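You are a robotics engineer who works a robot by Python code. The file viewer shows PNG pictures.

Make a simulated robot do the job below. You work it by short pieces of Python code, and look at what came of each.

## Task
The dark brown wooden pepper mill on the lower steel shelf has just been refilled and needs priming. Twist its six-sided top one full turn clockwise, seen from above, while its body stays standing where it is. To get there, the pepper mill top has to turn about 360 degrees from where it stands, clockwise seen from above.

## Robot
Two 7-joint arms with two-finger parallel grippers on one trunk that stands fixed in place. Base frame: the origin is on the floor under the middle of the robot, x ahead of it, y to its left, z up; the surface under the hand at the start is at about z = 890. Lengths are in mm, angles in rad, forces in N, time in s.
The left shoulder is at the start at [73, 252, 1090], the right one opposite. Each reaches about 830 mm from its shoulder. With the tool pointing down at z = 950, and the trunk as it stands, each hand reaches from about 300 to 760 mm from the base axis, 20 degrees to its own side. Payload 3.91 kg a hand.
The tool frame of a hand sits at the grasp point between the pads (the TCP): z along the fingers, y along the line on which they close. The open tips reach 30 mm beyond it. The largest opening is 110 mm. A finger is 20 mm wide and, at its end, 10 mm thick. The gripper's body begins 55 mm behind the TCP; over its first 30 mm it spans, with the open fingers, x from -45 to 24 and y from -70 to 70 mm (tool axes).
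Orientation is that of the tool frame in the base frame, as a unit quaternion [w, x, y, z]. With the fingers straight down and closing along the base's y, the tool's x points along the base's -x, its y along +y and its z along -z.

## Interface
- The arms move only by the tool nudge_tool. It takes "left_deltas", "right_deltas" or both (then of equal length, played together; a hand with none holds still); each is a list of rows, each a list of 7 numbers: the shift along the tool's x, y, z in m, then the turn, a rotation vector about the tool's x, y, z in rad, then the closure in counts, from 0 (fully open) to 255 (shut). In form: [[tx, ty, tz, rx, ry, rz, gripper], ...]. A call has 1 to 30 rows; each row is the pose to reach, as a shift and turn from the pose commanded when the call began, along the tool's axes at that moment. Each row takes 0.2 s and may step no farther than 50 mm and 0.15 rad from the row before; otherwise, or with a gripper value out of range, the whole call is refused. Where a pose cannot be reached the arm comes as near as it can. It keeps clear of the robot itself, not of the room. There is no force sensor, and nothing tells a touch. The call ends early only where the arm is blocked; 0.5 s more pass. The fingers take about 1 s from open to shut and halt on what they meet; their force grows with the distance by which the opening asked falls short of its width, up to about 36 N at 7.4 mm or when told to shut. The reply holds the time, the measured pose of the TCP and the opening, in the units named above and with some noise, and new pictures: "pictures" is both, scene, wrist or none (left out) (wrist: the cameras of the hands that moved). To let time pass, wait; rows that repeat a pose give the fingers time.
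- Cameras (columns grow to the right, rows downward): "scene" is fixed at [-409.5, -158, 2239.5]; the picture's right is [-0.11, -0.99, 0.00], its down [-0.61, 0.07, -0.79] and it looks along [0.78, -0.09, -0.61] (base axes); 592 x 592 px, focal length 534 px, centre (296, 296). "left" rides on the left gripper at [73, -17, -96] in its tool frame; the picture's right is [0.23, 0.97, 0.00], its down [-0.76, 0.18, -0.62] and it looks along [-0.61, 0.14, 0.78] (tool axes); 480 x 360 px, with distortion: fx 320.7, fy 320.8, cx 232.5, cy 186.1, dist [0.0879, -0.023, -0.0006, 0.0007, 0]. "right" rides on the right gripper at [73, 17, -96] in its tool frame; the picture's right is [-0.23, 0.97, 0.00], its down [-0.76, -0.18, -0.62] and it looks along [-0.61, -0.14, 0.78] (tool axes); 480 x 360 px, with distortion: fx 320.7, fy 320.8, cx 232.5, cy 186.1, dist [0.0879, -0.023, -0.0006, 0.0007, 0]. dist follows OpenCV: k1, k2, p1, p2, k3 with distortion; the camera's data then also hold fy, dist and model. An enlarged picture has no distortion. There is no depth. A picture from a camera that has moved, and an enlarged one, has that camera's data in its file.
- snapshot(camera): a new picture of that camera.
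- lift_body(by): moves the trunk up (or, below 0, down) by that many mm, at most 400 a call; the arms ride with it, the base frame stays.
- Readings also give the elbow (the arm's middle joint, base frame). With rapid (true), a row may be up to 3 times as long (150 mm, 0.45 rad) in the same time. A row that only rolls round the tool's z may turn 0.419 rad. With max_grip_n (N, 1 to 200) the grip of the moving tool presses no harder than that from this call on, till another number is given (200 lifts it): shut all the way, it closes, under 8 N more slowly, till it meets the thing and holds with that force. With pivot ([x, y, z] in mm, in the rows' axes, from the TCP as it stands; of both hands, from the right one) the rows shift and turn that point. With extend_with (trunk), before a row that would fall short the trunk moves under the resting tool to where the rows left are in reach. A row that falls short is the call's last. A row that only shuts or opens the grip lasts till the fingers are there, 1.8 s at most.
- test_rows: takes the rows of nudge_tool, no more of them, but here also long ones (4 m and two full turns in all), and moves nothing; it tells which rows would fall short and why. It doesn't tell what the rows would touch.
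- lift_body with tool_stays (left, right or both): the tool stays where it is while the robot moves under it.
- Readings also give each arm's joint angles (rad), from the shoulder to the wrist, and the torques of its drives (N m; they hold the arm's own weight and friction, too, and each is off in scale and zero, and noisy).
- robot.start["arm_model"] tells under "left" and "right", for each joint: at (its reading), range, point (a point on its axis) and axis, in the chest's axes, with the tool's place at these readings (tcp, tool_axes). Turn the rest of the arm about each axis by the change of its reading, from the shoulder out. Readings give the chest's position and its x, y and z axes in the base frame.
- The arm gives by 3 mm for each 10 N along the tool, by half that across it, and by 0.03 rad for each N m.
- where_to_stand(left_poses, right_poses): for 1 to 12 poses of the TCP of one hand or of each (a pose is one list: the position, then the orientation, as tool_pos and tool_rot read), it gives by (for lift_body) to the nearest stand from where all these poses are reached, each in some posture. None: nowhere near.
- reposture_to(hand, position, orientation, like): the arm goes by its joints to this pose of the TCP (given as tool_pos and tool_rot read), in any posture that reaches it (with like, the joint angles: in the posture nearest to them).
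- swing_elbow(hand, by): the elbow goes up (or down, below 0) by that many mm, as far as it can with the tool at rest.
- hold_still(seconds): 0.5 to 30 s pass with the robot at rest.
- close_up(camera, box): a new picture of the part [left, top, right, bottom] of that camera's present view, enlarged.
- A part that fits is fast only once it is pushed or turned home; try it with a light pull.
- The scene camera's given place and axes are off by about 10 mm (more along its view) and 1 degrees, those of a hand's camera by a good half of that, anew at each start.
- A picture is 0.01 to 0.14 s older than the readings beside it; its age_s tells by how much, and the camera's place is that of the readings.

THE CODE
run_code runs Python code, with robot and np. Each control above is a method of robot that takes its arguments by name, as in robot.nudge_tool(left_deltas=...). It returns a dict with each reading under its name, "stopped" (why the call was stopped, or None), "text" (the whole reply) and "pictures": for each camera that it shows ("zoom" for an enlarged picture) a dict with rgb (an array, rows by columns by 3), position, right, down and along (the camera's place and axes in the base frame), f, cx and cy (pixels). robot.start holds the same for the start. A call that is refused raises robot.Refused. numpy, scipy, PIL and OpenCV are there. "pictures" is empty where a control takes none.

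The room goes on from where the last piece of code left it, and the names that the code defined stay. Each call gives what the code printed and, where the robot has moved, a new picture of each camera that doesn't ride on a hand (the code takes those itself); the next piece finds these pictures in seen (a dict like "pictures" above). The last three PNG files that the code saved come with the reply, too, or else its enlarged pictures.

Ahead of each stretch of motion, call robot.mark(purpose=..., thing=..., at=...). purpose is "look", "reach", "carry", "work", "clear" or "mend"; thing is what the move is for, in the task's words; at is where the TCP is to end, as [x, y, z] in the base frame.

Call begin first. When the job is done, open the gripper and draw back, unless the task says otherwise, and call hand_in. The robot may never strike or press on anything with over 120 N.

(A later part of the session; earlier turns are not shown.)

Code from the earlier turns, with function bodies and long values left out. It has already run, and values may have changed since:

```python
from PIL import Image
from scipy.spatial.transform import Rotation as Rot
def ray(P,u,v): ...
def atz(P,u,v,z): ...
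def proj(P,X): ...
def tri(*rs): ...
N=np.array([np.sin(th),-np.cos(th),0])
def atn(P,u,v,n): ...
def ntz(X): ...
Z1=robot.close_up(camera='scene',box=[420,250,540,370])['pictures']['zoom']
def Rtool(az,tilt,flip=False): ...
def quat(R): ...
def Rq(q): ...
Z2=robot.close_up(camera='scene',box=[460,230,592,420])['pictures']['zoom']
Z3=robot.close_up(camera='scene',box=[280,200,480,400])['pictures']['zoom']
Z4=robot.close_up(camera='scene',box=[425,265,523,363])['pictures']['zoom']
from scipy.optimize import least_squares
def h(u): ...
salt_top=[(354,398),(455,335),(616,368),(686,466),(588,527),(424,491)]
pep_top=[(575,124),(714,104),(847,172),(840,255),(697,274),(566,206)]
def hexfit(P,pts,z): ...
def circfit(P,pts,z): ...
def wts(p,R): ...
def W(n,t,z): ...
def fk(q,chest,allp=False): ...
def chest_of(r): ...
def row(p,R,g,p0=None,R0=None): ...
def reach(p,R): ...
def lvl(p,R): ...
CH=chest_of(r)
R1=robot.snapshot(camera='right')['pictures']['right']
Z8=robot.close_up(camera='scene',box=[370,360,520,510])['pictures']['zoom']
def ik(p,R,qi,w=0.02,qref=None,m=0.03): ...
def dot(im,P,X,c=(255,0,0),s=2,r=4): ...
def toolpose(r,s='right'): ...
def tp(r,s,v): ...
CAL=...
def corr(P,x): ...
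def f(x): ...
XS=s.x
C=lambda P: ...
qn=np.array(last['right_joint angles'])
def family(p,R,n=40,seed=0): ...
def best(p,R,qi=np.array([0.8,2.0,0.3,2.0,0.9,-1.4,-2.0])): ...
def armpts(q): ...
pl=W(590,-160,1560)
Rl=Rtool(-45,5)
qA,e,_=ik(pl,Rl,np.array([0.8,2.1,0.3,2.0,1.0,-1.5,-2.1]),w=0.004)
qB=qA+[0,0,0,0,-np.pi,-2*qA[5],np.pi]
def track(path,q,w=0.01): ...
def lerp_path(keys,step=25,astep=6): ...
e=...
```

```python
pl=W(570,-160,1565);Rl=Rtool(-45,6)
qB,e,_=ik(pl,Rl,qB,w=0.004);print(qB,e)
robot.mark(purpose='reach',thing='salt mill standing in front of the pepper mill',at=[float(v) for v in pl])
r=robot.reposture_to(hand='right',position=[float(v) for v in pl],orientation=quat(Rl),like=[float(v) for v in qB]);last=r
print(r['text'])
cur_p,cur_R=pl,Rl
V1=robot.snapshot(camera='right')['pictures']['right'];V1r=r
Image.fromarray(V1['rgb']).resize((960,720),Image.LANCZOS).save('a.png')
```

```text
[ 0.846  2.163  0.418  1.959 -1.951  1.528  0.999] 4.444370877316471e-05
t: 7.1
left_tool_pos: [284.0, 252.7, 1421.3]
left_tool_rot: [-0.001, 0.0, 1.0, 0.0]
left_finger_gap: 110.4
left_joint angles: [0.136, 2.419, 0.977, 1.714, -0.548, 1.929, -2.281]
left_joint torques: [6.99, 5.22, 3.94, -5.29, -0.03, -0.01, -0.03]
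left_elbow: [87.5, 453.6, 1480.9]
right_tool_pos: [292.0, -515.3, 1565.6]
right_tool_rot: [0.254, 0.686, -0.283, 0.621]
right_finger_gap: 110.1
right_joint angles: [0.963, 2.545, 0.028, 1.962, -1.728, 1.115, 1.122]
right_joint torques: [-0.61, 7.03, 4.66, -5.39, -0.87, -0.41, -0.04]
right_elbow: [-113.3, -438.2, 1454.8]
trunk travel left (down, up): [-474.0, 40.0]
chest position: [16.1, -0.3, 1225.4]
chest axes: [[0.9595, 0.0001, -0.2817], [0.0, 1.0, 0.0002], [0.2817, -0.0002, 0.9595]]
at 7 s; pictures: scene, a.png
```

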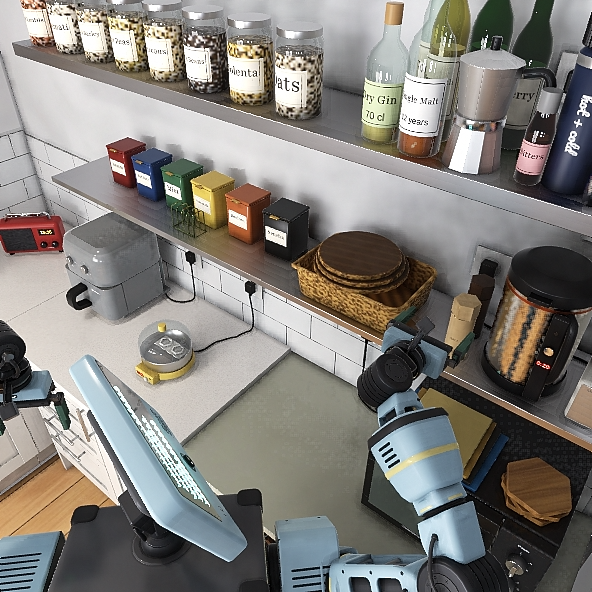

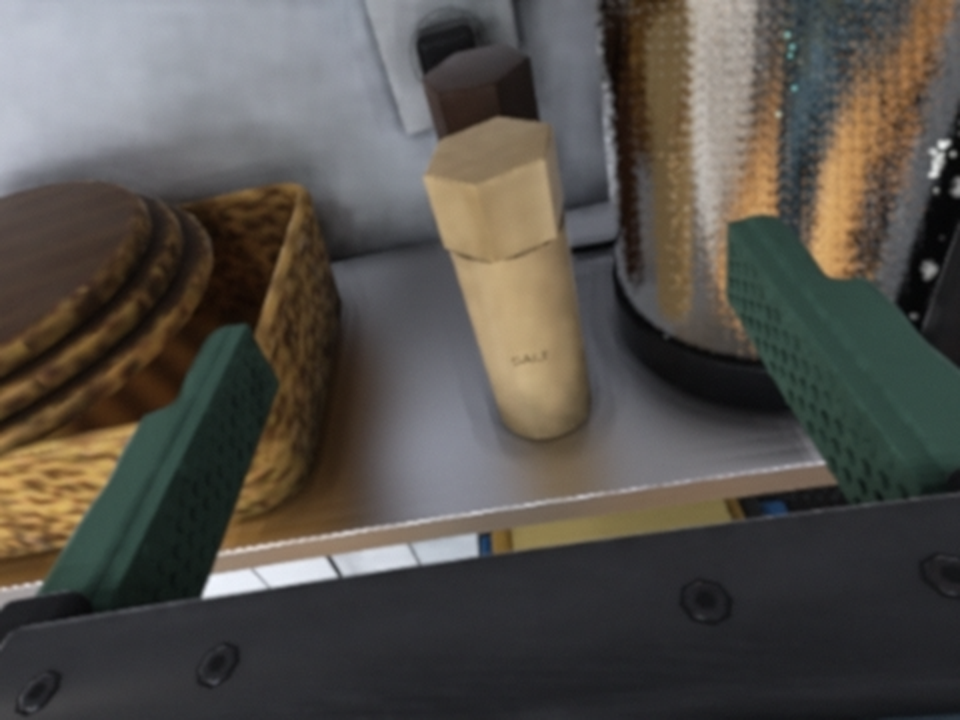

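```python
def zoomsave(cam,box,nm,gamma=1.0,size=1100):
    P=robot.close_up(camera=cam,box=box)['pictures']['zoom']
    im=(255*(P['rgb']/255.)**gamma).astype(np.uint8);s=size/max(im.shape[:2])
    P['s']=s
    Image.fromarray(im).resize((round(im.shape[1]*s),round(im.shape[0]*s)),Image.LANCZOS).save(nm);print(nm,im.shape,s)
    return P
def U(P,u): return (np.array(u,float)+0.5)/P['s']-0.5
V1a=zoomsave('right',[185,10,315,140],'a.png',0.7)
V1b=zoomsave('right',[80,60,440,330],'b.png',0.8)
S2=zoomsave('scene',[345,270,495,420],'c.png',0.8)
print(ntz(np.array(last['right_tool_pos'])))
```

```text
a.png (358, 480, 3) 2.2916666666666665
b.png (358, 480, 3) 2.2916666666666665
c.png (592, 592, 3) 1.8581081081081081
[ 570.013 -160.884 1565.6  ]
at 7 s; pictures: a.png, b.png, c.png
```

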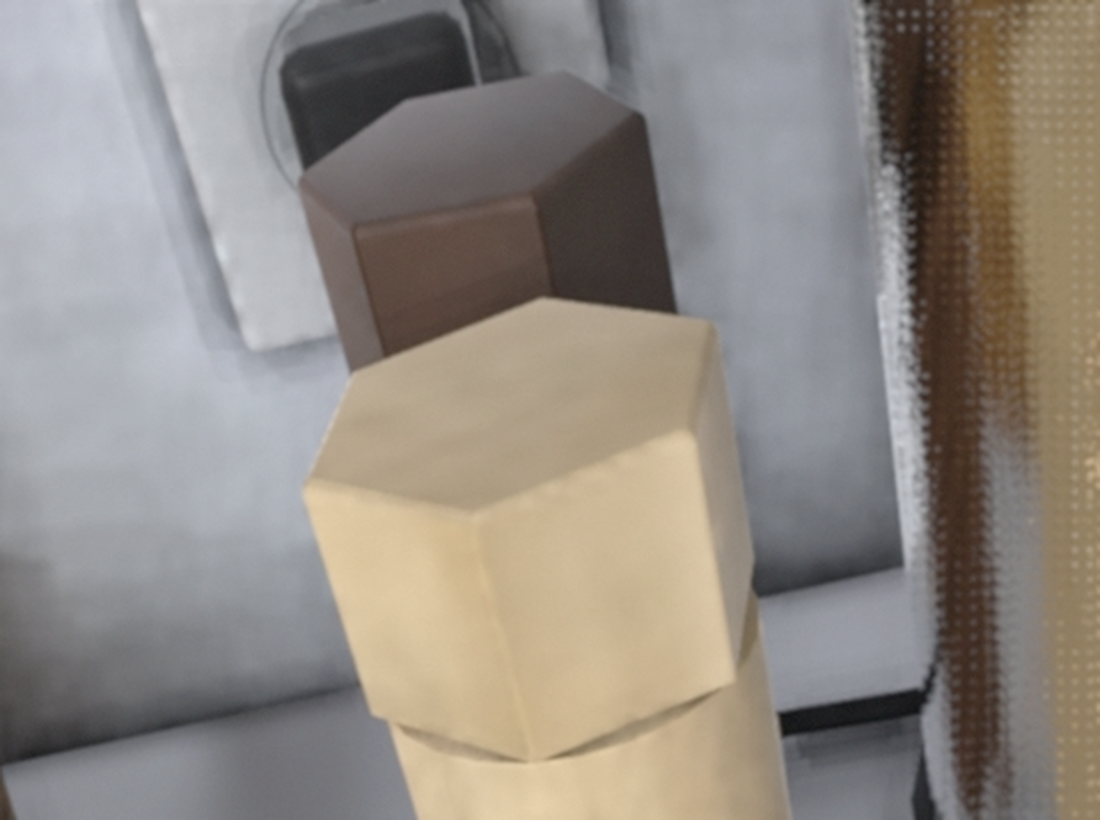

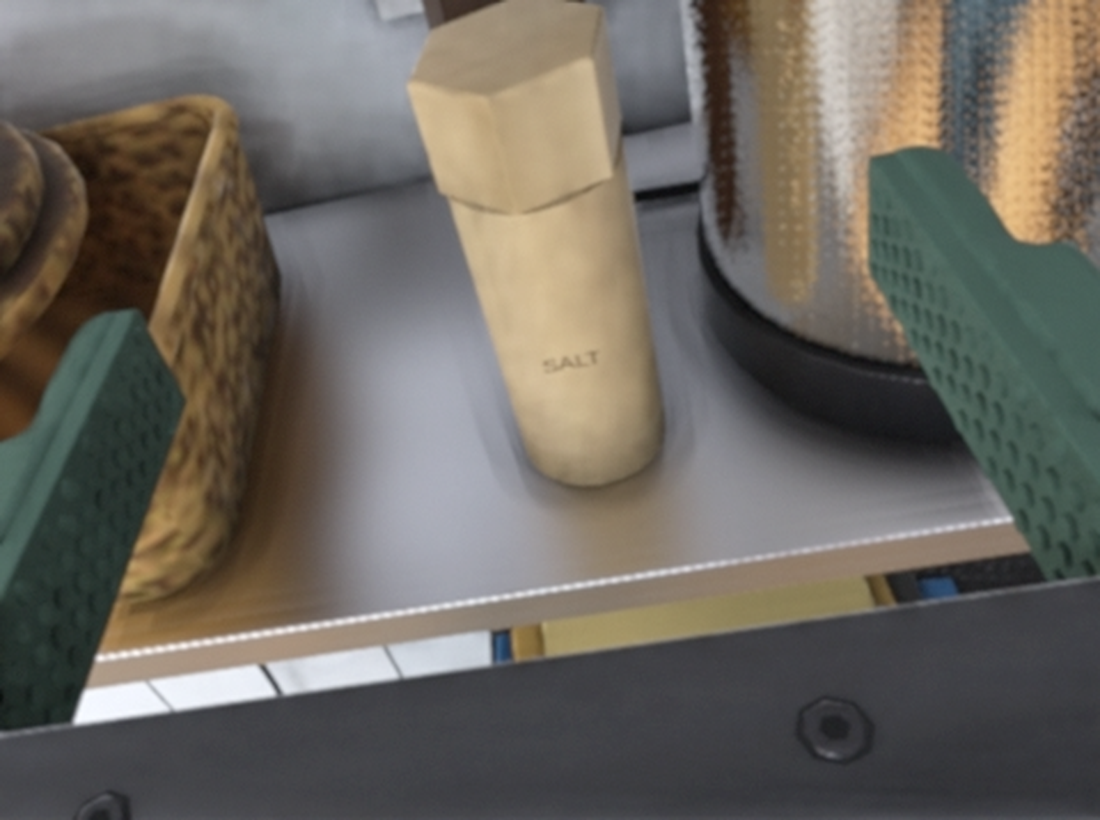

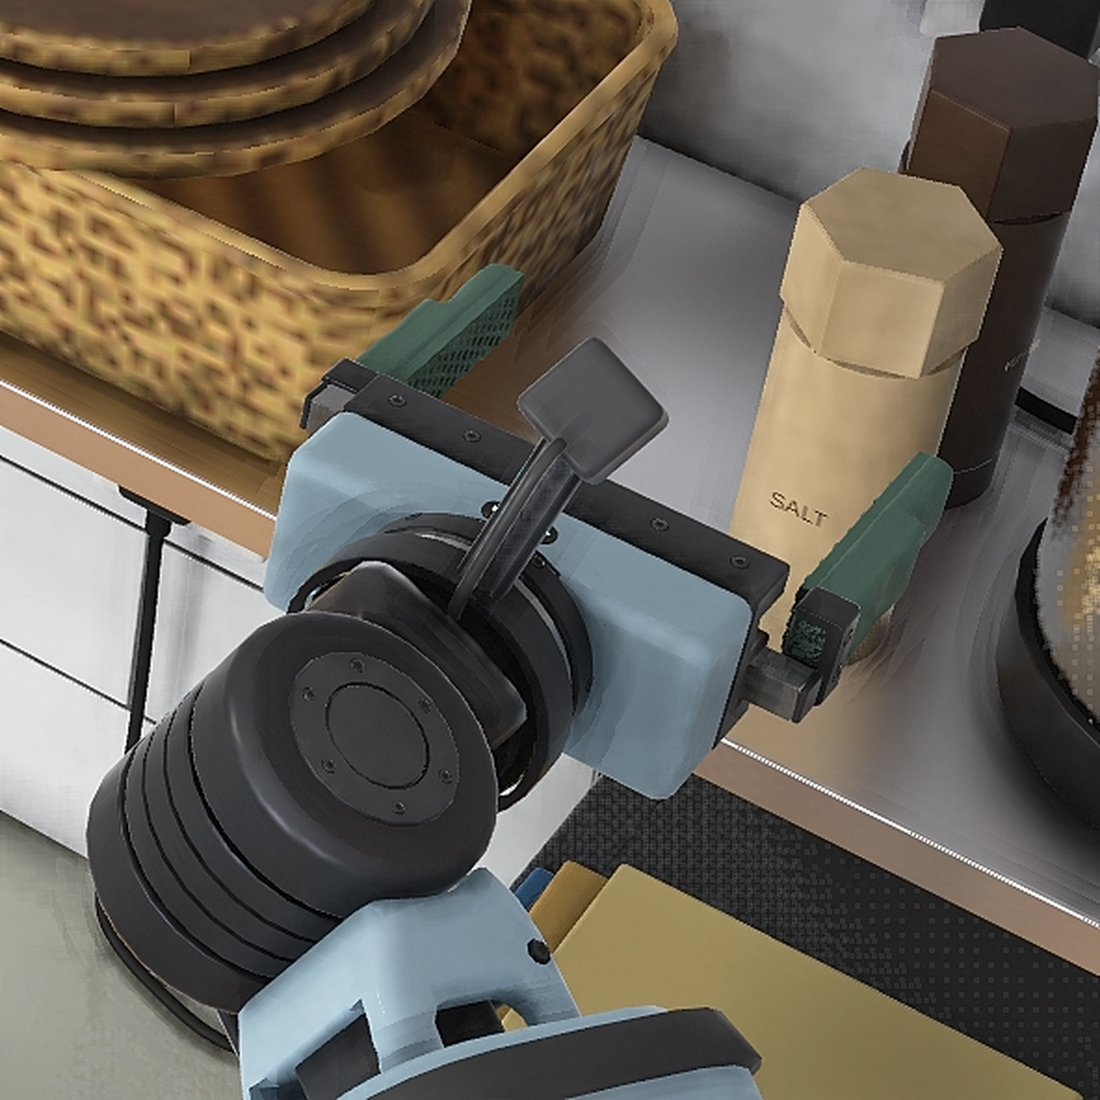

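```python
def wcorr(P,y):
    # correction in the camera's own axes
    B=np.column_stack([P['right'],P['down'],P['along']]);B2=B@Rot.from_rotvec(y[3:6]).as_matrix()
    Q=dict(P);Q['position']=np.array(P['position'])+B@y[:3];Q['right'],Q['down'],Q['along']=B2.T
    return Q
def hexpts(c,R,a,dz=0): return np.array([W(*c)+[R*np.cos(np.radians(a-60*k)),R*np.sin(np.radians(a-60*k)),dz] for k in range(6)])
OBS=[] # (kind,P,uv,fn,sigma px)
def add(kind,P,u,fn,sig):OBS.append((kind,P,np.array(u,float),fn,sig))
for P,u,X in CAL:add('s',P,u,(lambda v,X=X:X),P['f']/1100*1.5)
def sh(k,dz=0):return lambda v:hexpts([v['sn'],v['st'],v['zt']],v['R'],v['sa'],-dz*v['H'])[k]
def ph(k,dz=0):return lambda v:hexpts([v['pn'],v['pt'],v['zp']],v['R'],v['pa'],-dz*v['H'])[k]
for k,u in enumerate(salt_top):add('s',Z4,h(u),sh(k),1.5)
for k,u in enumerate(pep_top):add('s',Z4,h(u),ph(k),1.5)
for k,u in ((0,(318,548)),(5,(387,649)),(4,(548,684)),(3,(643,620))):add('s',Z4,h(u),sh(k,1),1.5)
for k,u in enumerate([(351,373),(543,296),(714,321),(693,431),(476,514),(304,486)]):add('w',V1a,U(V1a,u),sh(k),1.5)
for k,u in enumerate([(406,100),(563,70),(643,112),(533,195),(354,227),(298,180)]):pass
for k,u in zip((0,1,2,3,4,5),[(406,100),(563,70),(643,112),(533,195),(354,227),(298,180)]):pass
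v0=dict(sn=721,st=-162,zt=1541,sa=63,pn=808,pt=-159,zp=1541,pa=35,R=27.2,H=33,xw=7)
print([ (proj(V1a,ph(k)(v0))*V1a['s']).round() for k in range(6)])
print([ (proj(V1a,sh(k)(v0))*V1a['s']).round() for k in range(6)])
```

```text
[array([246., 130.]), array([359.,  54.]), array([528.,  21.]), array([600.,  62.]), array([487., 145.]), array([301., 179.])]
[array([243., 432.]), array([296., 323.]), array([496., 247.]), array([668., 268.]), array([641., 379.]), array([414., 468.])]
at 7 s; pictures: none, as the robot has not moved
```

```python
OBS=[o for o in OBS if o[1] is not V1a]
for k,u in enumerate([(304,486),(351,373),(543,296),(714,321),(693,431),(476,514)]):add('w',V1a,U(V1a,u),sh(k),1.5)
for k,u in enumerate([(298,180),(406,100),(563,70),(643,112),(533,195),(354,227)]):add('w',V1a,U(V1a,u),ph(k),1.5)
for k,u in ((0,(371,714)),(5,(532,762)),(4,(735,682))):add('w',V1a,U(V1a,u),sh(k,1),1.5)
def tip(r,sx,sy):
    p,R=toolpose(r);g=r['right_finger_gap']/2
    return lambda v:p+R@np.array([sx*v['xw'],sy*g,30])
print(toolpose(last)[1])
for u,sx,sy in (((137,311),1,-1),((185,401),-1,-1),((870,158),1,1),((872,272),-1,1)):add('w',V1b,U(V1b,u),tip(V1r,sx,sy),1.2)
for u,sx,sy in (((523,274),1,-1),((514,318),-1,-1),((922,452),1,1)):add('s',S2,U(S2,u),tip(V1r,sx,sy),2)
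def solve(v0,verbose=True):
    global XS,YW,V
    keys=list(v0)
    def f(x):
        v=dict(zip(keys,x[12:]));r=[]
        for kind,P,u,fn,sig in OBS:
            Q=corr(P,x[:6]) if kind=='s' else wcorr(P,x[6:12])
            r+=list((proj(Q,fn(v))-u)/sig)
        return np.r_[r,x[:3]/10,x[3:6]/0.015,x[6:9]/5,x[9:12]/0.01]
    x0=np.r_[np.zeros(12),[v0[k] for k in keys]]
    s=least_squares(f,x0,x_scale=np.r_[[10]*3,[.01]*3,[5]*3,[.01]*3,np.ones(len(keys))])
    XS,YW=s.x[:6],s.x[6:12];V=dict(zip(keys,s.x[12:]))
    sd=np.sqrt(np.diag(np.linalg.inv(s.jac.T@s.jac)))
    print('scene',XS[:3],np.degrees(XS[3:]),'wrist',YW[:3],np.degrees(YW[3:]))
    print({k:(round(float(V[k]),1),round(float(e),1)) for k,e in zip(keys,sd[12:])})
    if verbose:print(s.fun.round(1))
    print('rms',np.sqrt(np.mean(s.fun**2)))
solve(v0)
CW=lambda P:wcorr(P,YW)
```

```text
[[ 0.069 -0.703  0.708]
 [-0.073 -0.711 -0.699]
 [ 0.995 -0.003 -0.1  ]]
scene [-15.228  -0.273 -14.877] [-0.577 -0.256 -0.374] wrist [-4.269 -6.591 -6.044] [-0.137 -0.113  0.056]
{'sn': (726.9, 2.2), 'st': (-163.8, 0.6), 'zt': (1539.9, 1.4), 'sa': (63.3, 0.3), 'pn': (817.7, 3.0), 'pt': (-160.8, 0.9), 'zp': (1538.4, 1.8), 'pa': (35.0, 0.4), 'R': (27.6, 0.2), 'H': (34.4, 0.4), 'xw': (9.1, 0.2)}
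[ 0.  -0.1 -1.4 -0.3 -0.5  1.5 -0.2 -0.7 -0.1 -0.7 -0.6  0.1  0.5  0.3  1.2 -0.8 -0.6 -0.2 -0.5 -0.1 -0.3 -0.6  0.7  0.6 -0.1  0.8  0.2 -0.5 -0.3
  0.5 -0.6 -0.3  0.3  0.5  0.9  0.1  0.2 -0.   0.8  0.2 -0.8 -0.5 -0.1 -0.2 -0.5 -0.6 -0.1 -1.1 -0.2 -0.3  0.2  0.1  0.3 -0.4  0.2  0.3 -0.7  1.7
 -0.6 -0.8 -0.6  0.4  1.6 -0.2 -0.5  0.2  0.1  0.2 -0.6  0.3  1.1  0.2  0.6  0.4 -0.4 -0.2 -0.3  0.  -0.2 -0.5  0.8  0.5 -0.7 -1.1  1.4  0.3  0.2
  3.6 -0.7 -1.7 -1.5 -0.  -1.5 -0.7 -0.3 -0.4 -0.9 -1.3 -1.2 -0.2 -0.2  0.1]
rms 0.7546159837273025
at 7 s; pictures: none, as the robot has not moved
```

```python
C=lambda P:corr(P,XS)
sb=[(212,1055),(230,1100),(290,1145),(380,1165),(450,1150),(490,1115)]
def circ2(P,pts,z):
    X=np.array([atz(P,*p,z) for p in pts])[:,:2]
    r=least_squares(lambda q:np.linalg.norm(X-q[:2],axis=1)-q[2],[*X.mean(0),30])
    return ntz(np.array([*r.x[:2],z])),r.x[2]
for z in (1382,1386,1390):
    print(z,'salt',circ2(C(Z4),[h(p) for p in sb],z),circ2(CW(V1b),[U(V1b,p) for p in [(527,455),(548,479),(585,487),(630,477),(657,455),(663,425)]],z))
    print('  front',ntz(atz(C(Z2),*h((0,750)),z)),ntz(atz(C(Z2),*h((830,1183)),z)),ntz(atz(CW(V1b),*U(V1b,(100,659)),z)),ntz(atz(CW(V1b),*U(V1b,(1005,521)),z)))
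    print('  back',ntz(atz(C(Z1),110,212,z)),ntz(atz(CW(V1b),*U(V1b,(350,198)),z)))
    print('  kettle',circ2(C(Z2),[h(p) for p in [(492,830),(510,890),(560,945),(640,995),(740,1028),(900,1035),(980,1005),(1020,950)]],z))
print('shelf lower edge',ntz(atn(CW(V1b),*U(V1b,(600,612)),655)))
def line_plane(P,u1,u2):
    o,d1=ray(P,*u1);_,d2=ray(P,*u2);n=np.cross(d1,d2);return o,n/np.linalg.norm(n)
def hit(P,u,pl):
    o,d=ray(P,*u);return o+d*((pl[0]-o)@pl[1])/(d@pl[1])
plL=line_plane(C(Z8),h((470,220)),h((402,312)));plR=line_plane(C(Z8),h((967,470)),h((718,893)))
print('board L',[ntz(hit(CW(V1b),U(V1b,u),plL)) for u in ((543,623),(545,654))],'R',[ntz(hit(CW(V1b),U(V1b,u),plR)) for u in ((865,579),(873,608))])
for nm,a,b in (('blue',(38,366),(385,226)),('ochre',(5,368),(412,217))):
    X,e=tri(ray(CW(R1),*h(a)),ray(C(Z8),*h(b)));print(nm,ntz(X),e)
# kettle's left silhouette
for u in ((858,5),(880,250),(902,550)):
    o,d=ray(CW(V1a),*U(V1a,u));print('kettle left',[ntz(o+d*(n-o@N)/(d@N)) for n in (790,)])
X,e=tri(ray(CW(V1b),*U(V1b,(222,103))),ray(C(S2),*U(S2,(668,25))));print('basket back right rim',ntz(X),e)
for z in (1460,1470):print('basket rim',[ntz(atz(C(Z3),*h(p),z)) for p in [(70,380),(650,650),(730,640),(930,435),(890,385)]])
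for z in (1500,1510):print('rounds',circ2(C(Z3),[h(p) for p in [(228,310),(300,215),(450,183),(620,225),(720,335),(650,425),(520,455),(330,415)]],z), circ2(CW(V1),[h(p) for p in [(0,197),(75,181),(135,195),(143,235),(100,305),(10,372)]],z))
```

```text
1382 salt (array([ 733.25 , -161.688, 1382.   ]), np.float64(25.964969666944537)) (array([ 730.876, -163.568, 1382.   ]), np.float64(25.90119946644766))
  front [ 668.576  -63.409 1382.   ] [ 655.464 -370.956 1382.   ] [ 666.156   18.655 1382.   ] [ 665.551 -283.515 1382.   ]
  back [ 926.929  -40.602 1382.   ] [ 923.896  -56.362 1382.   ]
  kettle (array([ 788.385, -297.78 , 1382.   ]), np.float64(91.1643933963796))
1386 salt (array([ 728.864, -162.872, 1386.   ]), np.float64(25.841711884227546)) (array([ 727.265, -163.753, 1386.   ]), np.float64(25.524423331307002))
  front [ 664.497  -65.06  1386.   ] [ 651.448 -371.147 1386.   ] [ 663.486   15.819 1386.   ] [ 662.89  -281.955 1386.   ]
  back [ 921.624  -42.361 1386.   ] [ 917.478  -58.107 1386.   ]
  kettle (array([ 783.738, -298.319, 1386.   ]), np.float64(90.73162875150149))
1390 salt (array([ 724.479, -164.057, 1390.   ]), np.float64(25.7184541013399)) (array([ 723.654, -163.938, 1390.   ]), np.float64(25.147647196669066))
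  front [ 660.419  -66.711 1390.   ] [ 647.432 -371.338 1390.   ] [ 660.817   12.983 1390.   ] [ 660.229 -280.395 1390.   ]
  back [ 916.319  -44.121 1390.   ] [ 911.059  -59.851 1390.   ]
  kettle (array([ 779.091, -298.858, 1390.   ]), np.float64(90.29886409267644))
shelf lower edge [ 655.    -157.12  1382.055]
board L [array([ 763.281, -114.692, 1207.021]), array([ 747.837, -113.718, 1202.566])] R [array([ 767.479, -279.722, 1196.462]), array([ 752.86 , -279.404, 1192.523])]
blue [ 796.616  -77.608 1153.252] [np.float64(0.6011449518700656), np.float64(0.601144951870034)]
ochre [ 786.1    -89.535 1174.854] [np.float64(0.4873076681791153), np.float64(0.48730766817897403)]
kettle left [array([ 790.   , -218.138, 1553.232])]
kettle left [array([ 790.   , -218.179, 1519.051])]
kettle left [array([ 790.   , -217.45 , 1468.847])]
basket back right rim [ 863.682  -35.825 1477.605] [np.float64(0.0597669068470128), np.float64(0.059766906846822114)]
basket rim [array([ 696.708,  279.762, 1460.   ]), array([ 690.55 ,   -8.431, 1460.   ]), array([ 715.164,  -29.637, 1460.   ]), array([ 889.937,  -28.966, 1460.   ]), array([ 913.552,    1.26 , 1460.   ])]
basket rim [array([ 685.104,  270.725, 1470.   ]), array([ 679.026,  -13.699, 1470.   ]), array([ 703.319,  -34.628, 1470.   ]), array([ 875.805,  -33.965, 1470.   ]), array([ 899.112,   -4.134, 1470.   ])]
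rounds (array([ 796.25 ,  142.666, 1500.   ]), np.float64(102.85452105123326)) (array([ 779.821,  157.457, 1500.   ]), np.float64(122.57763498031963))
rounds (array([ 782.631,  135.022, 1510.   ]), np.float64(101.4351004716789)) (array([ 760.89 ,  136.196, 1510.   ]), np.float64(114.76900187904137))
at 7 s; pictures: none, as the robot has not moved
```

```python
def cnt(gap): return float(np.clip(255*(1-gap/110.),0,255))
from scipy.interpolate import PchipInterpolator
def smooth(keys,nrows,ease=True):
    """keys: rows of (n,t,z,az,tilt,gap); returns nrows poses along a smooth path"""
    K=np.array(keys,float);d=np.linalg.norm(np.diff(K[:,:3],axis=0),axis=1)+3*np.abs(np.diff(K[:,3:5],axis=0)).max(1)+1e-3
    s=np.r_[0,np.cumsum(d)];s/=s[-1];f=PchipInterpolator(s,K,axis=0)
    u=np.arange(1,nrows+1)/nrows
    if ease:u=0.25*u+0.75*(0.5-0.5*np.cos(np.pi*u))
    return [(W(*c[:3]),Rtool(c[3],c[4]),cnt(c[5])) for c in f(u)]
LOG=[]
def go(poses,test=False,**kw):
    global cur_p,cur_R,last,CH
    rows=[row(p,R,g) for p,R,g in poses]
    if test:
        print(robot.test_rows(right_deltas=rows)['text']);return
    r=robot.nudge_tool(right_deltas=rows,pictures='none',**kw);last=r;LOG.append(r);CH=chest_of(r)
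    if r['stopped'] is None:cur_p,cur_R=poses[-1][0],poses[-1][1]
    p,R=toolpose(r)
    print('t',r['t'],'stopped',r['stopped'],'tcp',ntz(p).round(1),'cmd',ntz(poses[-1][0]).round(1),'az %.1f tilt %.1f'%(np.degrees(np.arctan2(R[1,2],R[0,2])),-np.degrees(np.arcsin(R[2,2]))),'gap',r['right_finger_gap'])
    print('  q',r['right_joint angles'],'tau',r['right_joint torques'],'elbow',ntz(np.array(r['right_elbow'])).round(),'chest',r['chest position'])
    if r['stopped'] is not None or 'short' in r['text']:print(r['text'])
    return r
def fl(p):return [float(round(v,1)) for v in p]
ps=smooth([(570,-160,1565,-45,6,110),(645,-163,1512,-45,14,72),(723,-164,1481,-45,20,72)],9)
go(ps,test=True)
robot.mark(purpose='reach',thing='salt mill standing in front of the pepper mill',at=fl(ps[-1][0]))
r=go(ps);V2r=r
V2=robot.snapshot(camera='right')['pictures']['right']
Image.fromarray(V2['rgb']).resize((960,720),Image.LANCZOS).save('a.png')
S3=zoomsave('scene',[400,250,520,370],'b.png',0.8)
```

```text
every row is in reach
t 9.5 stopped None tcp [ 721.3 -162.8 1480.6] cmd [ 723. -164. 1481.] az -45.0 tilt 19.8 gap 71.8
  q [0.648, 2.208, 0.093, 1.681, -1.848, 1.161, 0.96] tau [5.73, 12.88, 7.31, -3.73, -0.77, -0.44, -0.03] elbow [ 360. -373. 1418.] chest [16.4, 0.0, 1225.1]
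b.png (592, 592, 3) 1.8581081081081081
at 10 s; pictures: scene, a.png, b.png
```

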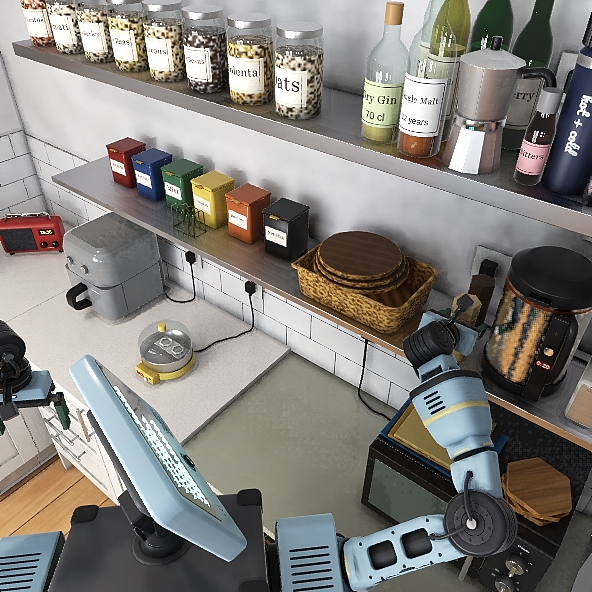

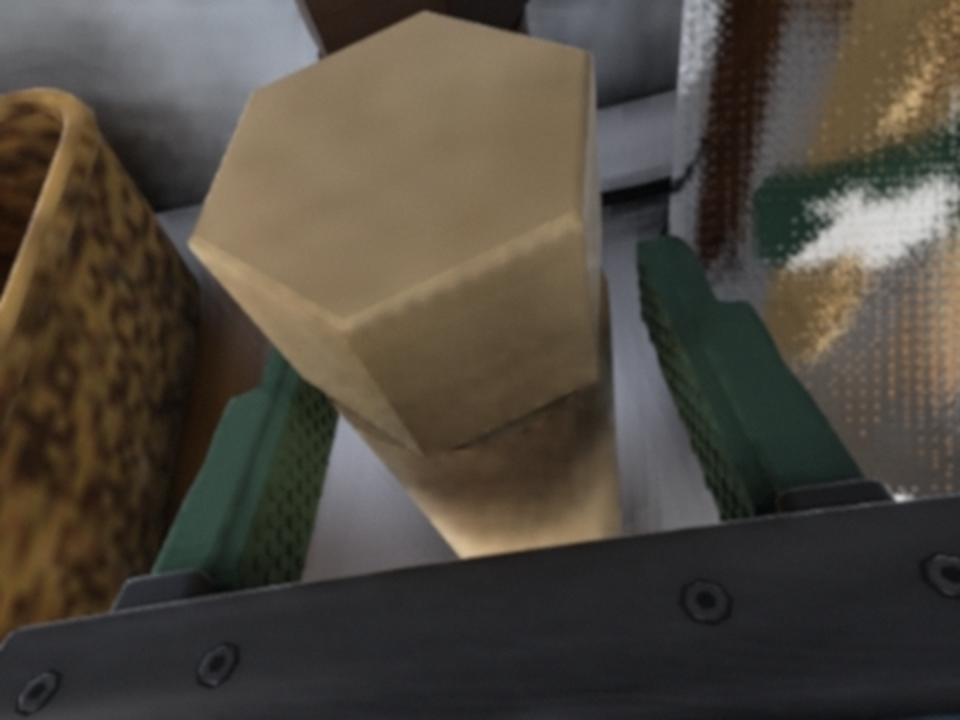

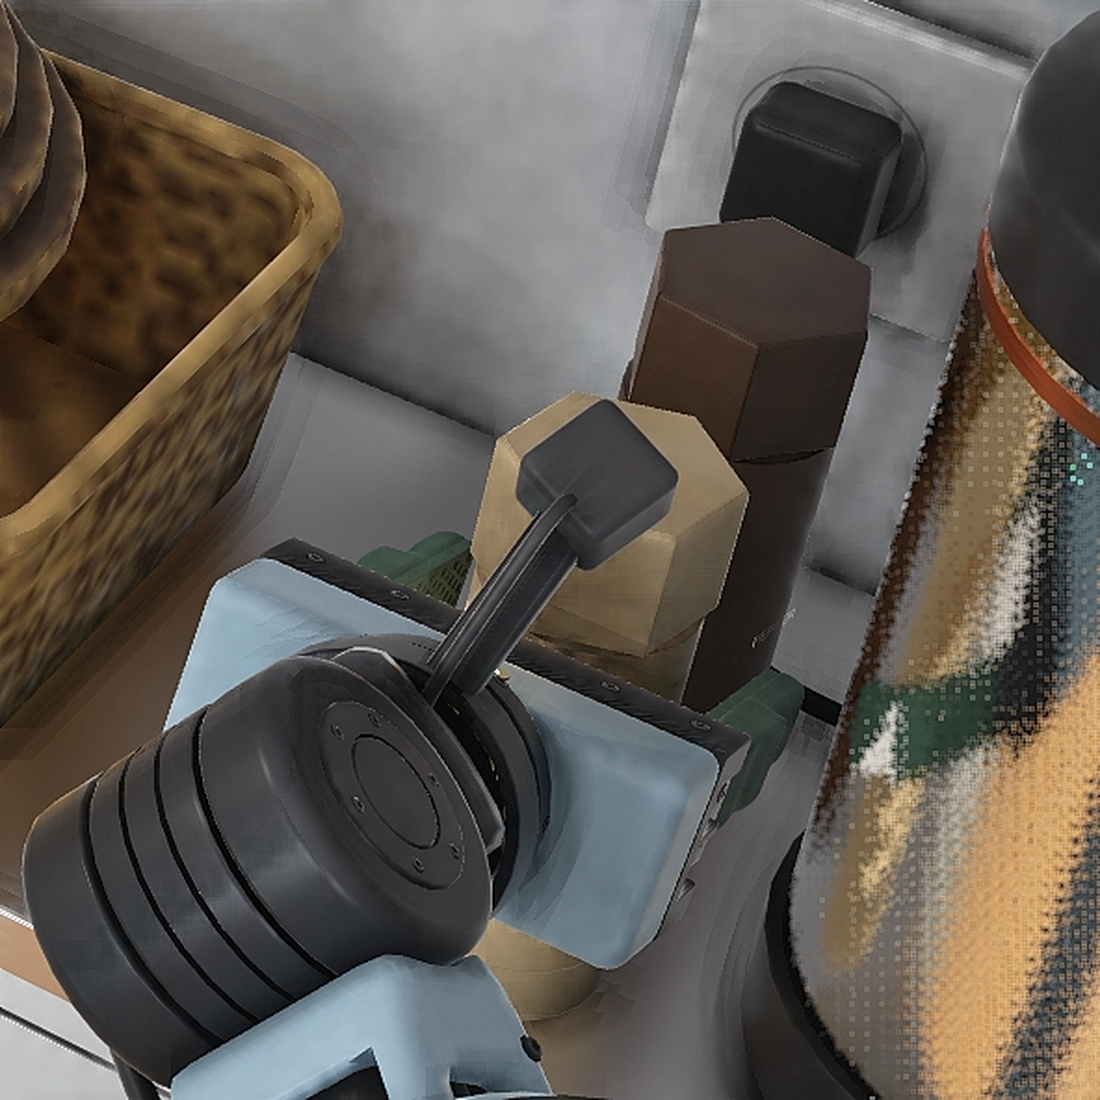

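```python
for k,u in enumerate([(187,243),(252,93),(427,9),(593,53),(579,213),(346,324)]):add('w',V2,h(u),sh(k),1.2)
for k,u in ((5,(423,456)),(4,(597,383))):add('w',V2,h(u),sh(k,1),1.5)
add('w',V2,h((639,243)),tip(V2r,1,1),1.2)
solve(dict(V),False)
p,R=toolpose(V2r);print('salt axis in tool frame',R.T@(W(V['sn'],V['st'],1480)-p))
```

```text
scene [-15.653  -2.437 -15.835] [-0.522 -0.309 -0.275] wrist [-3.576 -6.398 -5.884] [-0.165 -0.382  0.068]
{'sn': (728.0, 0.7), 'st': (-163.1, 0.2), 'zt': (1539.0, 0.6), 'sa': (63.3, 0.2), 'pn': (818.3, 1.8), 'pt': (-159.9, 0.4), 'zp': (1537.9, 1.0), 'pa': (35.1, 0.4), 'R': (27.6, 0.1), 'H': (34.4, 0.3), 'xw': (9.4, 0.2)}
rms 0.9530803639776372
salt axis in tool frame [1.677 0.277 6.443]
at 10 s; pictures: none, as the robot has not moved
```

```python
r=go([(cur_p,cur_R,255)],max_grip_n=28)
GRIP=r
if 46<r['right_finger_gap']<56:
    ps=smooth([(723,-164,1481,-45,20,0),(718,-164,1494,-45,20,0),(660,-164,1499,-45,20,0),(617,-168,1480,-44,20,0),(612,-185,1410,-42,20,0),(614,-205,1318,-40,20,0)],16)
    for p,R,g in ps:print(ntz(p).round(),end=' ')
    go(ps,test=True)
```

```text
t 10.7 stopped None tcp [ 721.4 -162.9 1480.5] cmd [ 723. -164. 1481.] az -45.1 tilt 20.1 gap 51.8
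  q [0.646, 2.208, 0.094, 1.676, -1.841, 1.162, 0.96] tau [5.46, 12.87, 7.21, -3.64, -0.67, -0.5, -0.08] elbow [ 360. -373. 1418.] chest [16.4, -0.1, 1225.1]
[ 721. -164. 1489.] [ 716. -164. 1495.] [ 703. -164. 1497.] [ 682. -164. 1498.] [ 659. -164. 1499.] [ 633. -165. 1492.] [ 617. -168. 1479.] [ 614. -173. 1459.] [ 612. -179. 1433.] [ 612. -185. 1408.] [ 612. -190. 1386.] [ 612. -195. 1366.] [ 613. -199. 1349.] [ 613. -202. 1335.] [ 614. -204. 1324.] [ 614. -205. 1318.] every row is in reach
at 11 s; pictures: scene
```

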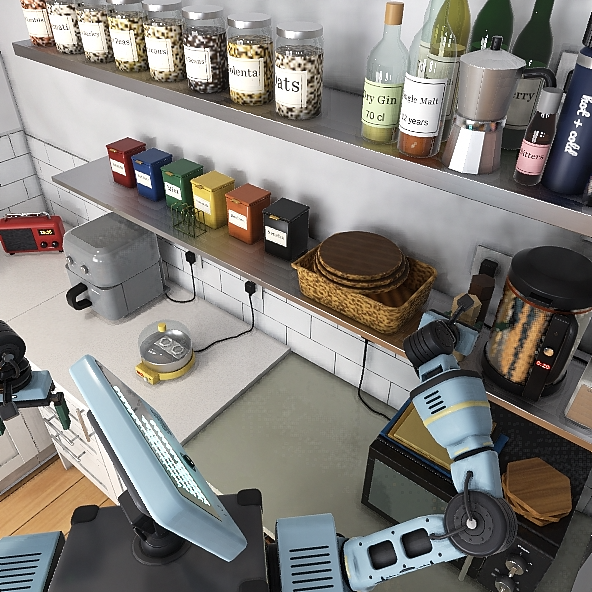

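```python
ps=smooth([(723,-164,1481,-45,20,0),(718,-164,1495,-45,20,0),(655,-164,1503,-45,20,0),(612,-170,1485,-44,20,0),(607,-188,1410,-42,20,0),(614,-208,1318,-40,20,0)],16)
go(ps,test=True)
robot.mark(purpose='carry',thing='salt mill, set aside on the boards on the microwave',at=fl(W(652,-208,1282)))
r=go(ps);V3r=r
V3=robot.snapshot(camera='right')['pictures']['right']
Image.fromarray(V3['rgb']).resize((960,720),Image.LANCZOS).save('a.png')
S4=zoomsave('scene',[370,340,530,500],'b.png',0.8)
```

```text
every row is in reach
t 14.2 stopped None tcp [ 613.1 -209.7 1317.8] cmd [ 614. -208. 1318.] az -40.2 tilt 20.1 gap 51.8
  q [1.541, 2.232, -0.747, 2.386, -2.065, 1.145, 1.122] tau [-1.14, 4.66, 8.52, -3.67, -0.91, -0.42, -0.06] elbow [ 274. -472. 1300.] chest [16.5, -0.3, 1225.1]
b.png (592, 592, 3) 1.8581081081081081
at 14 s; pictures: scene, a.png, b.png
```

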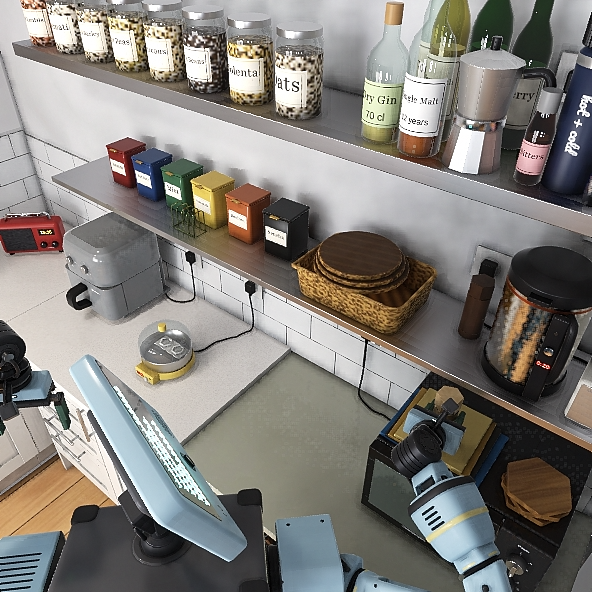

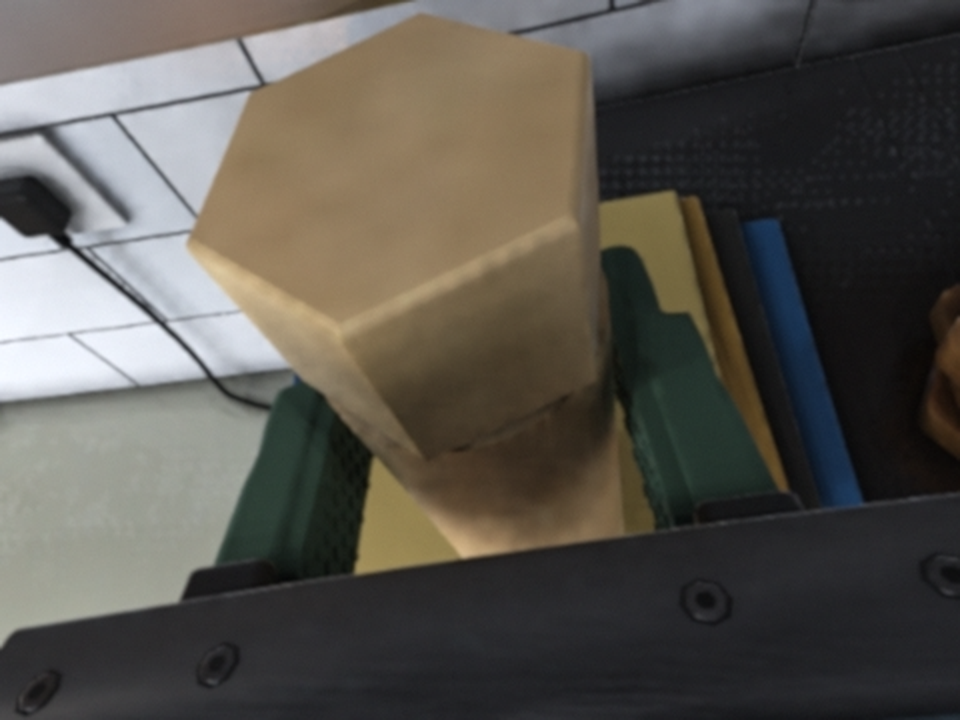

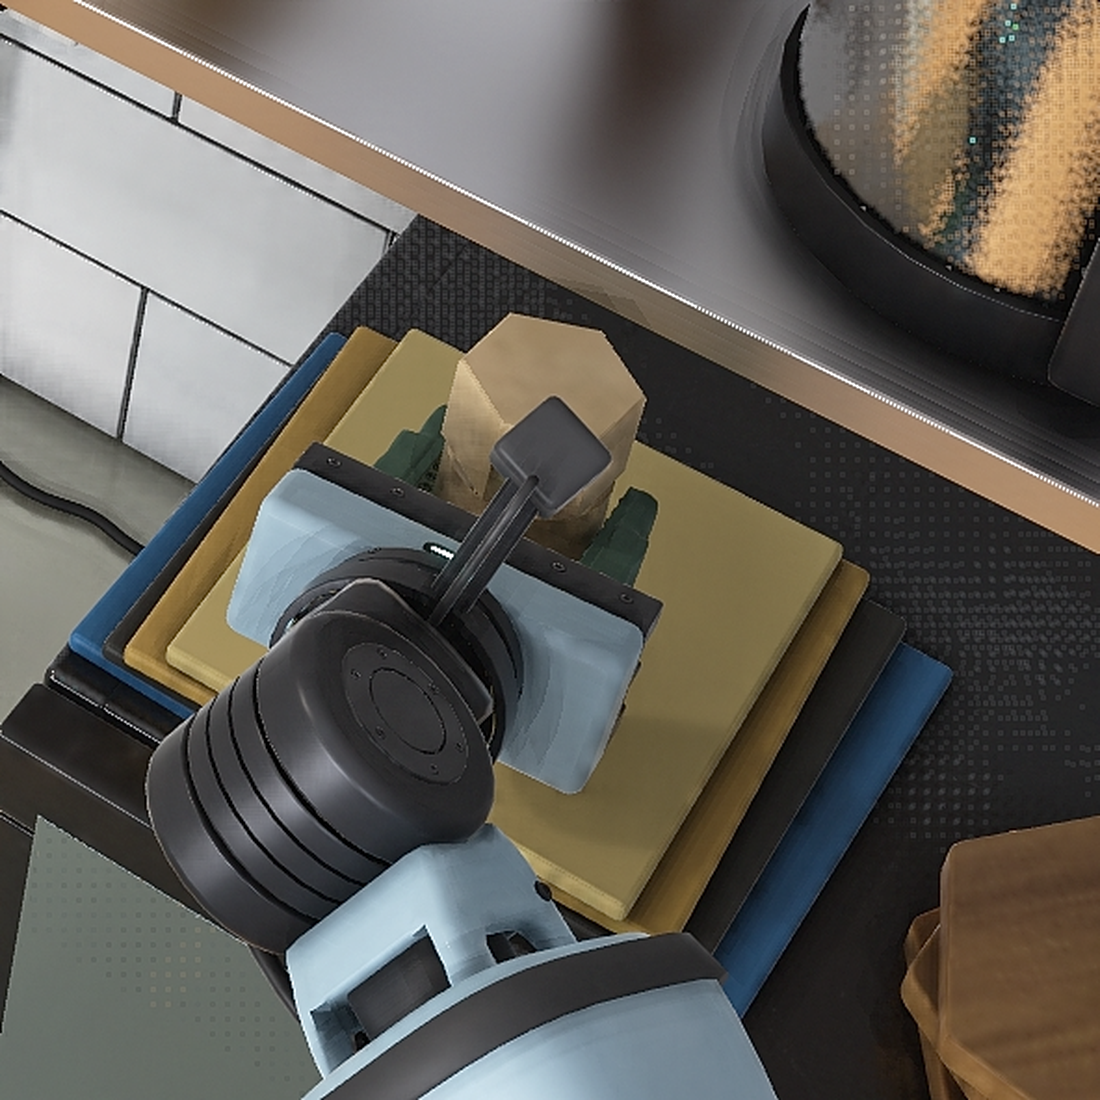

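```python
# salt hex rides with the tool: use it to tie the scene camera here
p2,R2=toolpose(GRIP);p3,R3=toolpose(V3r)
for k,u in enumerate([(466,355),(513,313),(603,331),(647,399)]):
    add('s',S4,U(S4,u),(lambda v,k=k:p3+R3@R2.T@(sh(k)(v)-p2)),1.5)
solve(dict(V),False)
for nm,P,a,b in (('yellow BR',V3,(675,191),(841,545)),('ochre BR',V3,(698,197),(869,572)),('blue BR',V3,(778,219),(951,670)),
                 ('blue BL',R1,(38,366),(336,333)),('ochre BL',R1,(7,368),(358,327)),('blue FL',R1,(105,143),(70,637)),('ochre FL',R1,(44,124),(125,652)),('yellow FL',R1,(6,119),(167,651))):
    X,e=tri(ray(CW(P),*h(a)),ray(C(S4),*U(S4,b)));print(nm,ntz(X),np.round(e[0],1))
for z in (1180,1190):print([ntz(atz(C(S4),*U(S4,u),z)).round() for u in ((413,328),(841,545),(622,912),(167,651))])
PZ0=zoomsave('scene',[430,255,530,355],'a.png',0.55)
```

```text
scene [-11.782  -2.412 -12.75 ] [-0.575 -0.037 -0.255] wrist [-3.71  -6.271 -5.976] [-0.132 -0.356  0.029]
{'sn': (727.6, 0.6), 'st': (-163.1, 0.2), 'zt': (1539.3, 0.5), 'sa': (63.4, 0.2), 'pn': (817.6, 1.7), 'pt': (-159.9, 0.4), 'zp': (1538.3, 0.9), 'pa': (35.2, 0.4), 'R': (27.5, 0.1), 'H': (34.3, 0.3), 'xw': (9.5, 0.2)}
rms 1.0127433880358505
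yellow BR [ 786.206 -277.826 1186.961] 0.9
ochre BR [ 788.173 -289.305 1178.612] 1.2
blue BR [ 780.792 -326.558 1161.355] 0.7
blue BL [ 794.235  -78.585 1156.347] 0.1
ochre BL [ 784.486  -89.793 1176.247] 0.3
blue FL [ 598.44   -73.187 1160.533] 2.0
ochre FL [ 594.197  -96.887 1176.907] 0.8
yellow FL [ 597.399 -110.548 1184.845] 1.0
[array([ 793., -108., 1180.]), array([ 794., -277., 1180.]), array([ 603., -278., 1180.]), array([ 602., -109., 1180.])]
[array([ 784., -111., 1190.]), array([ 785., -278., 1190.]), array([ 595., -280., 1190.]), array([ 595., -112., 1190.])]
a.png (592, 592, 3) 1.8581081081081081
at 14 s; pictures: a.png
```

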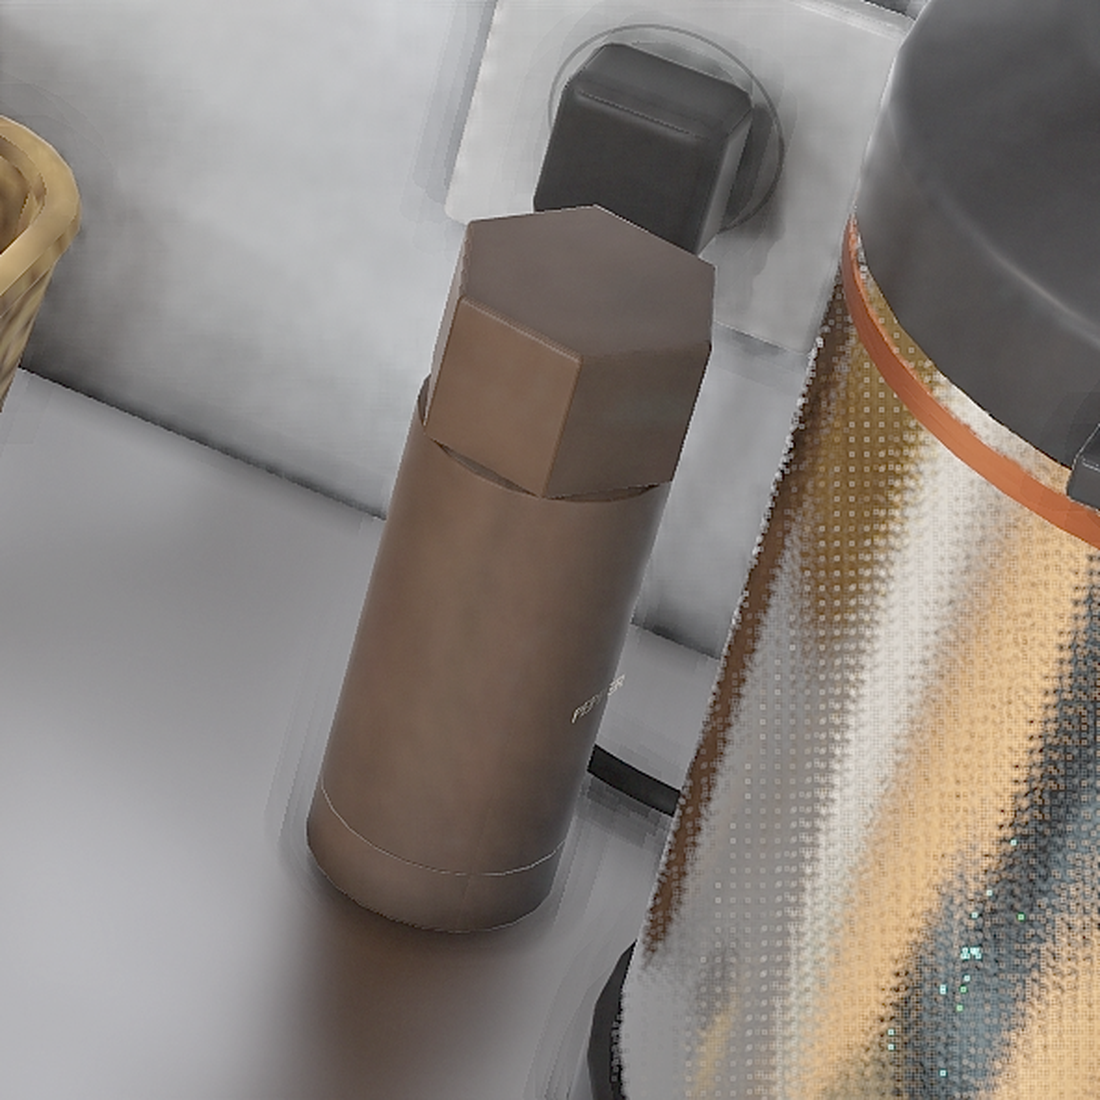

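```python
ps=smooth([(614,-208,1318,-40,20,0),(630,-208,1297,-40,20,0),(637,-208,1286,-40,20,0),(637,-208,1278.5,-40,20,0)],7)
go(ps,test=True)
r=go(ps);V4r=r
V4=robot.snapshot(camera='right')['pictures']['right']
Image.fromarray(V4['rgb']).resize((960,720),Image.LANCZOS).save('a.png')
S5=zoomsave('scene',[370,340,530,500],'b.png',0.8)
```

```text
every row is in reach
t 16.1 stopped None tcp [ 638.6 -206.6 1282. ] cmd [ 637.  -208.  1278.5] az -40.3 tilt 20.0 gap 51.8
  q [1.543, 2.197, -0.904, 2.377, -2.229, 1.075, 1.197] tau [-2.11, 4.81, 6.14, -1.78, -0.01, -0.03, -0.19] elbow [ 285. -470. 1291.] chest [16.2, 0.1, 1225.2]
b.png (592, 592, 3) 1.8581081081081081
at 16 s; pictures: scene, a.png, b.png
```

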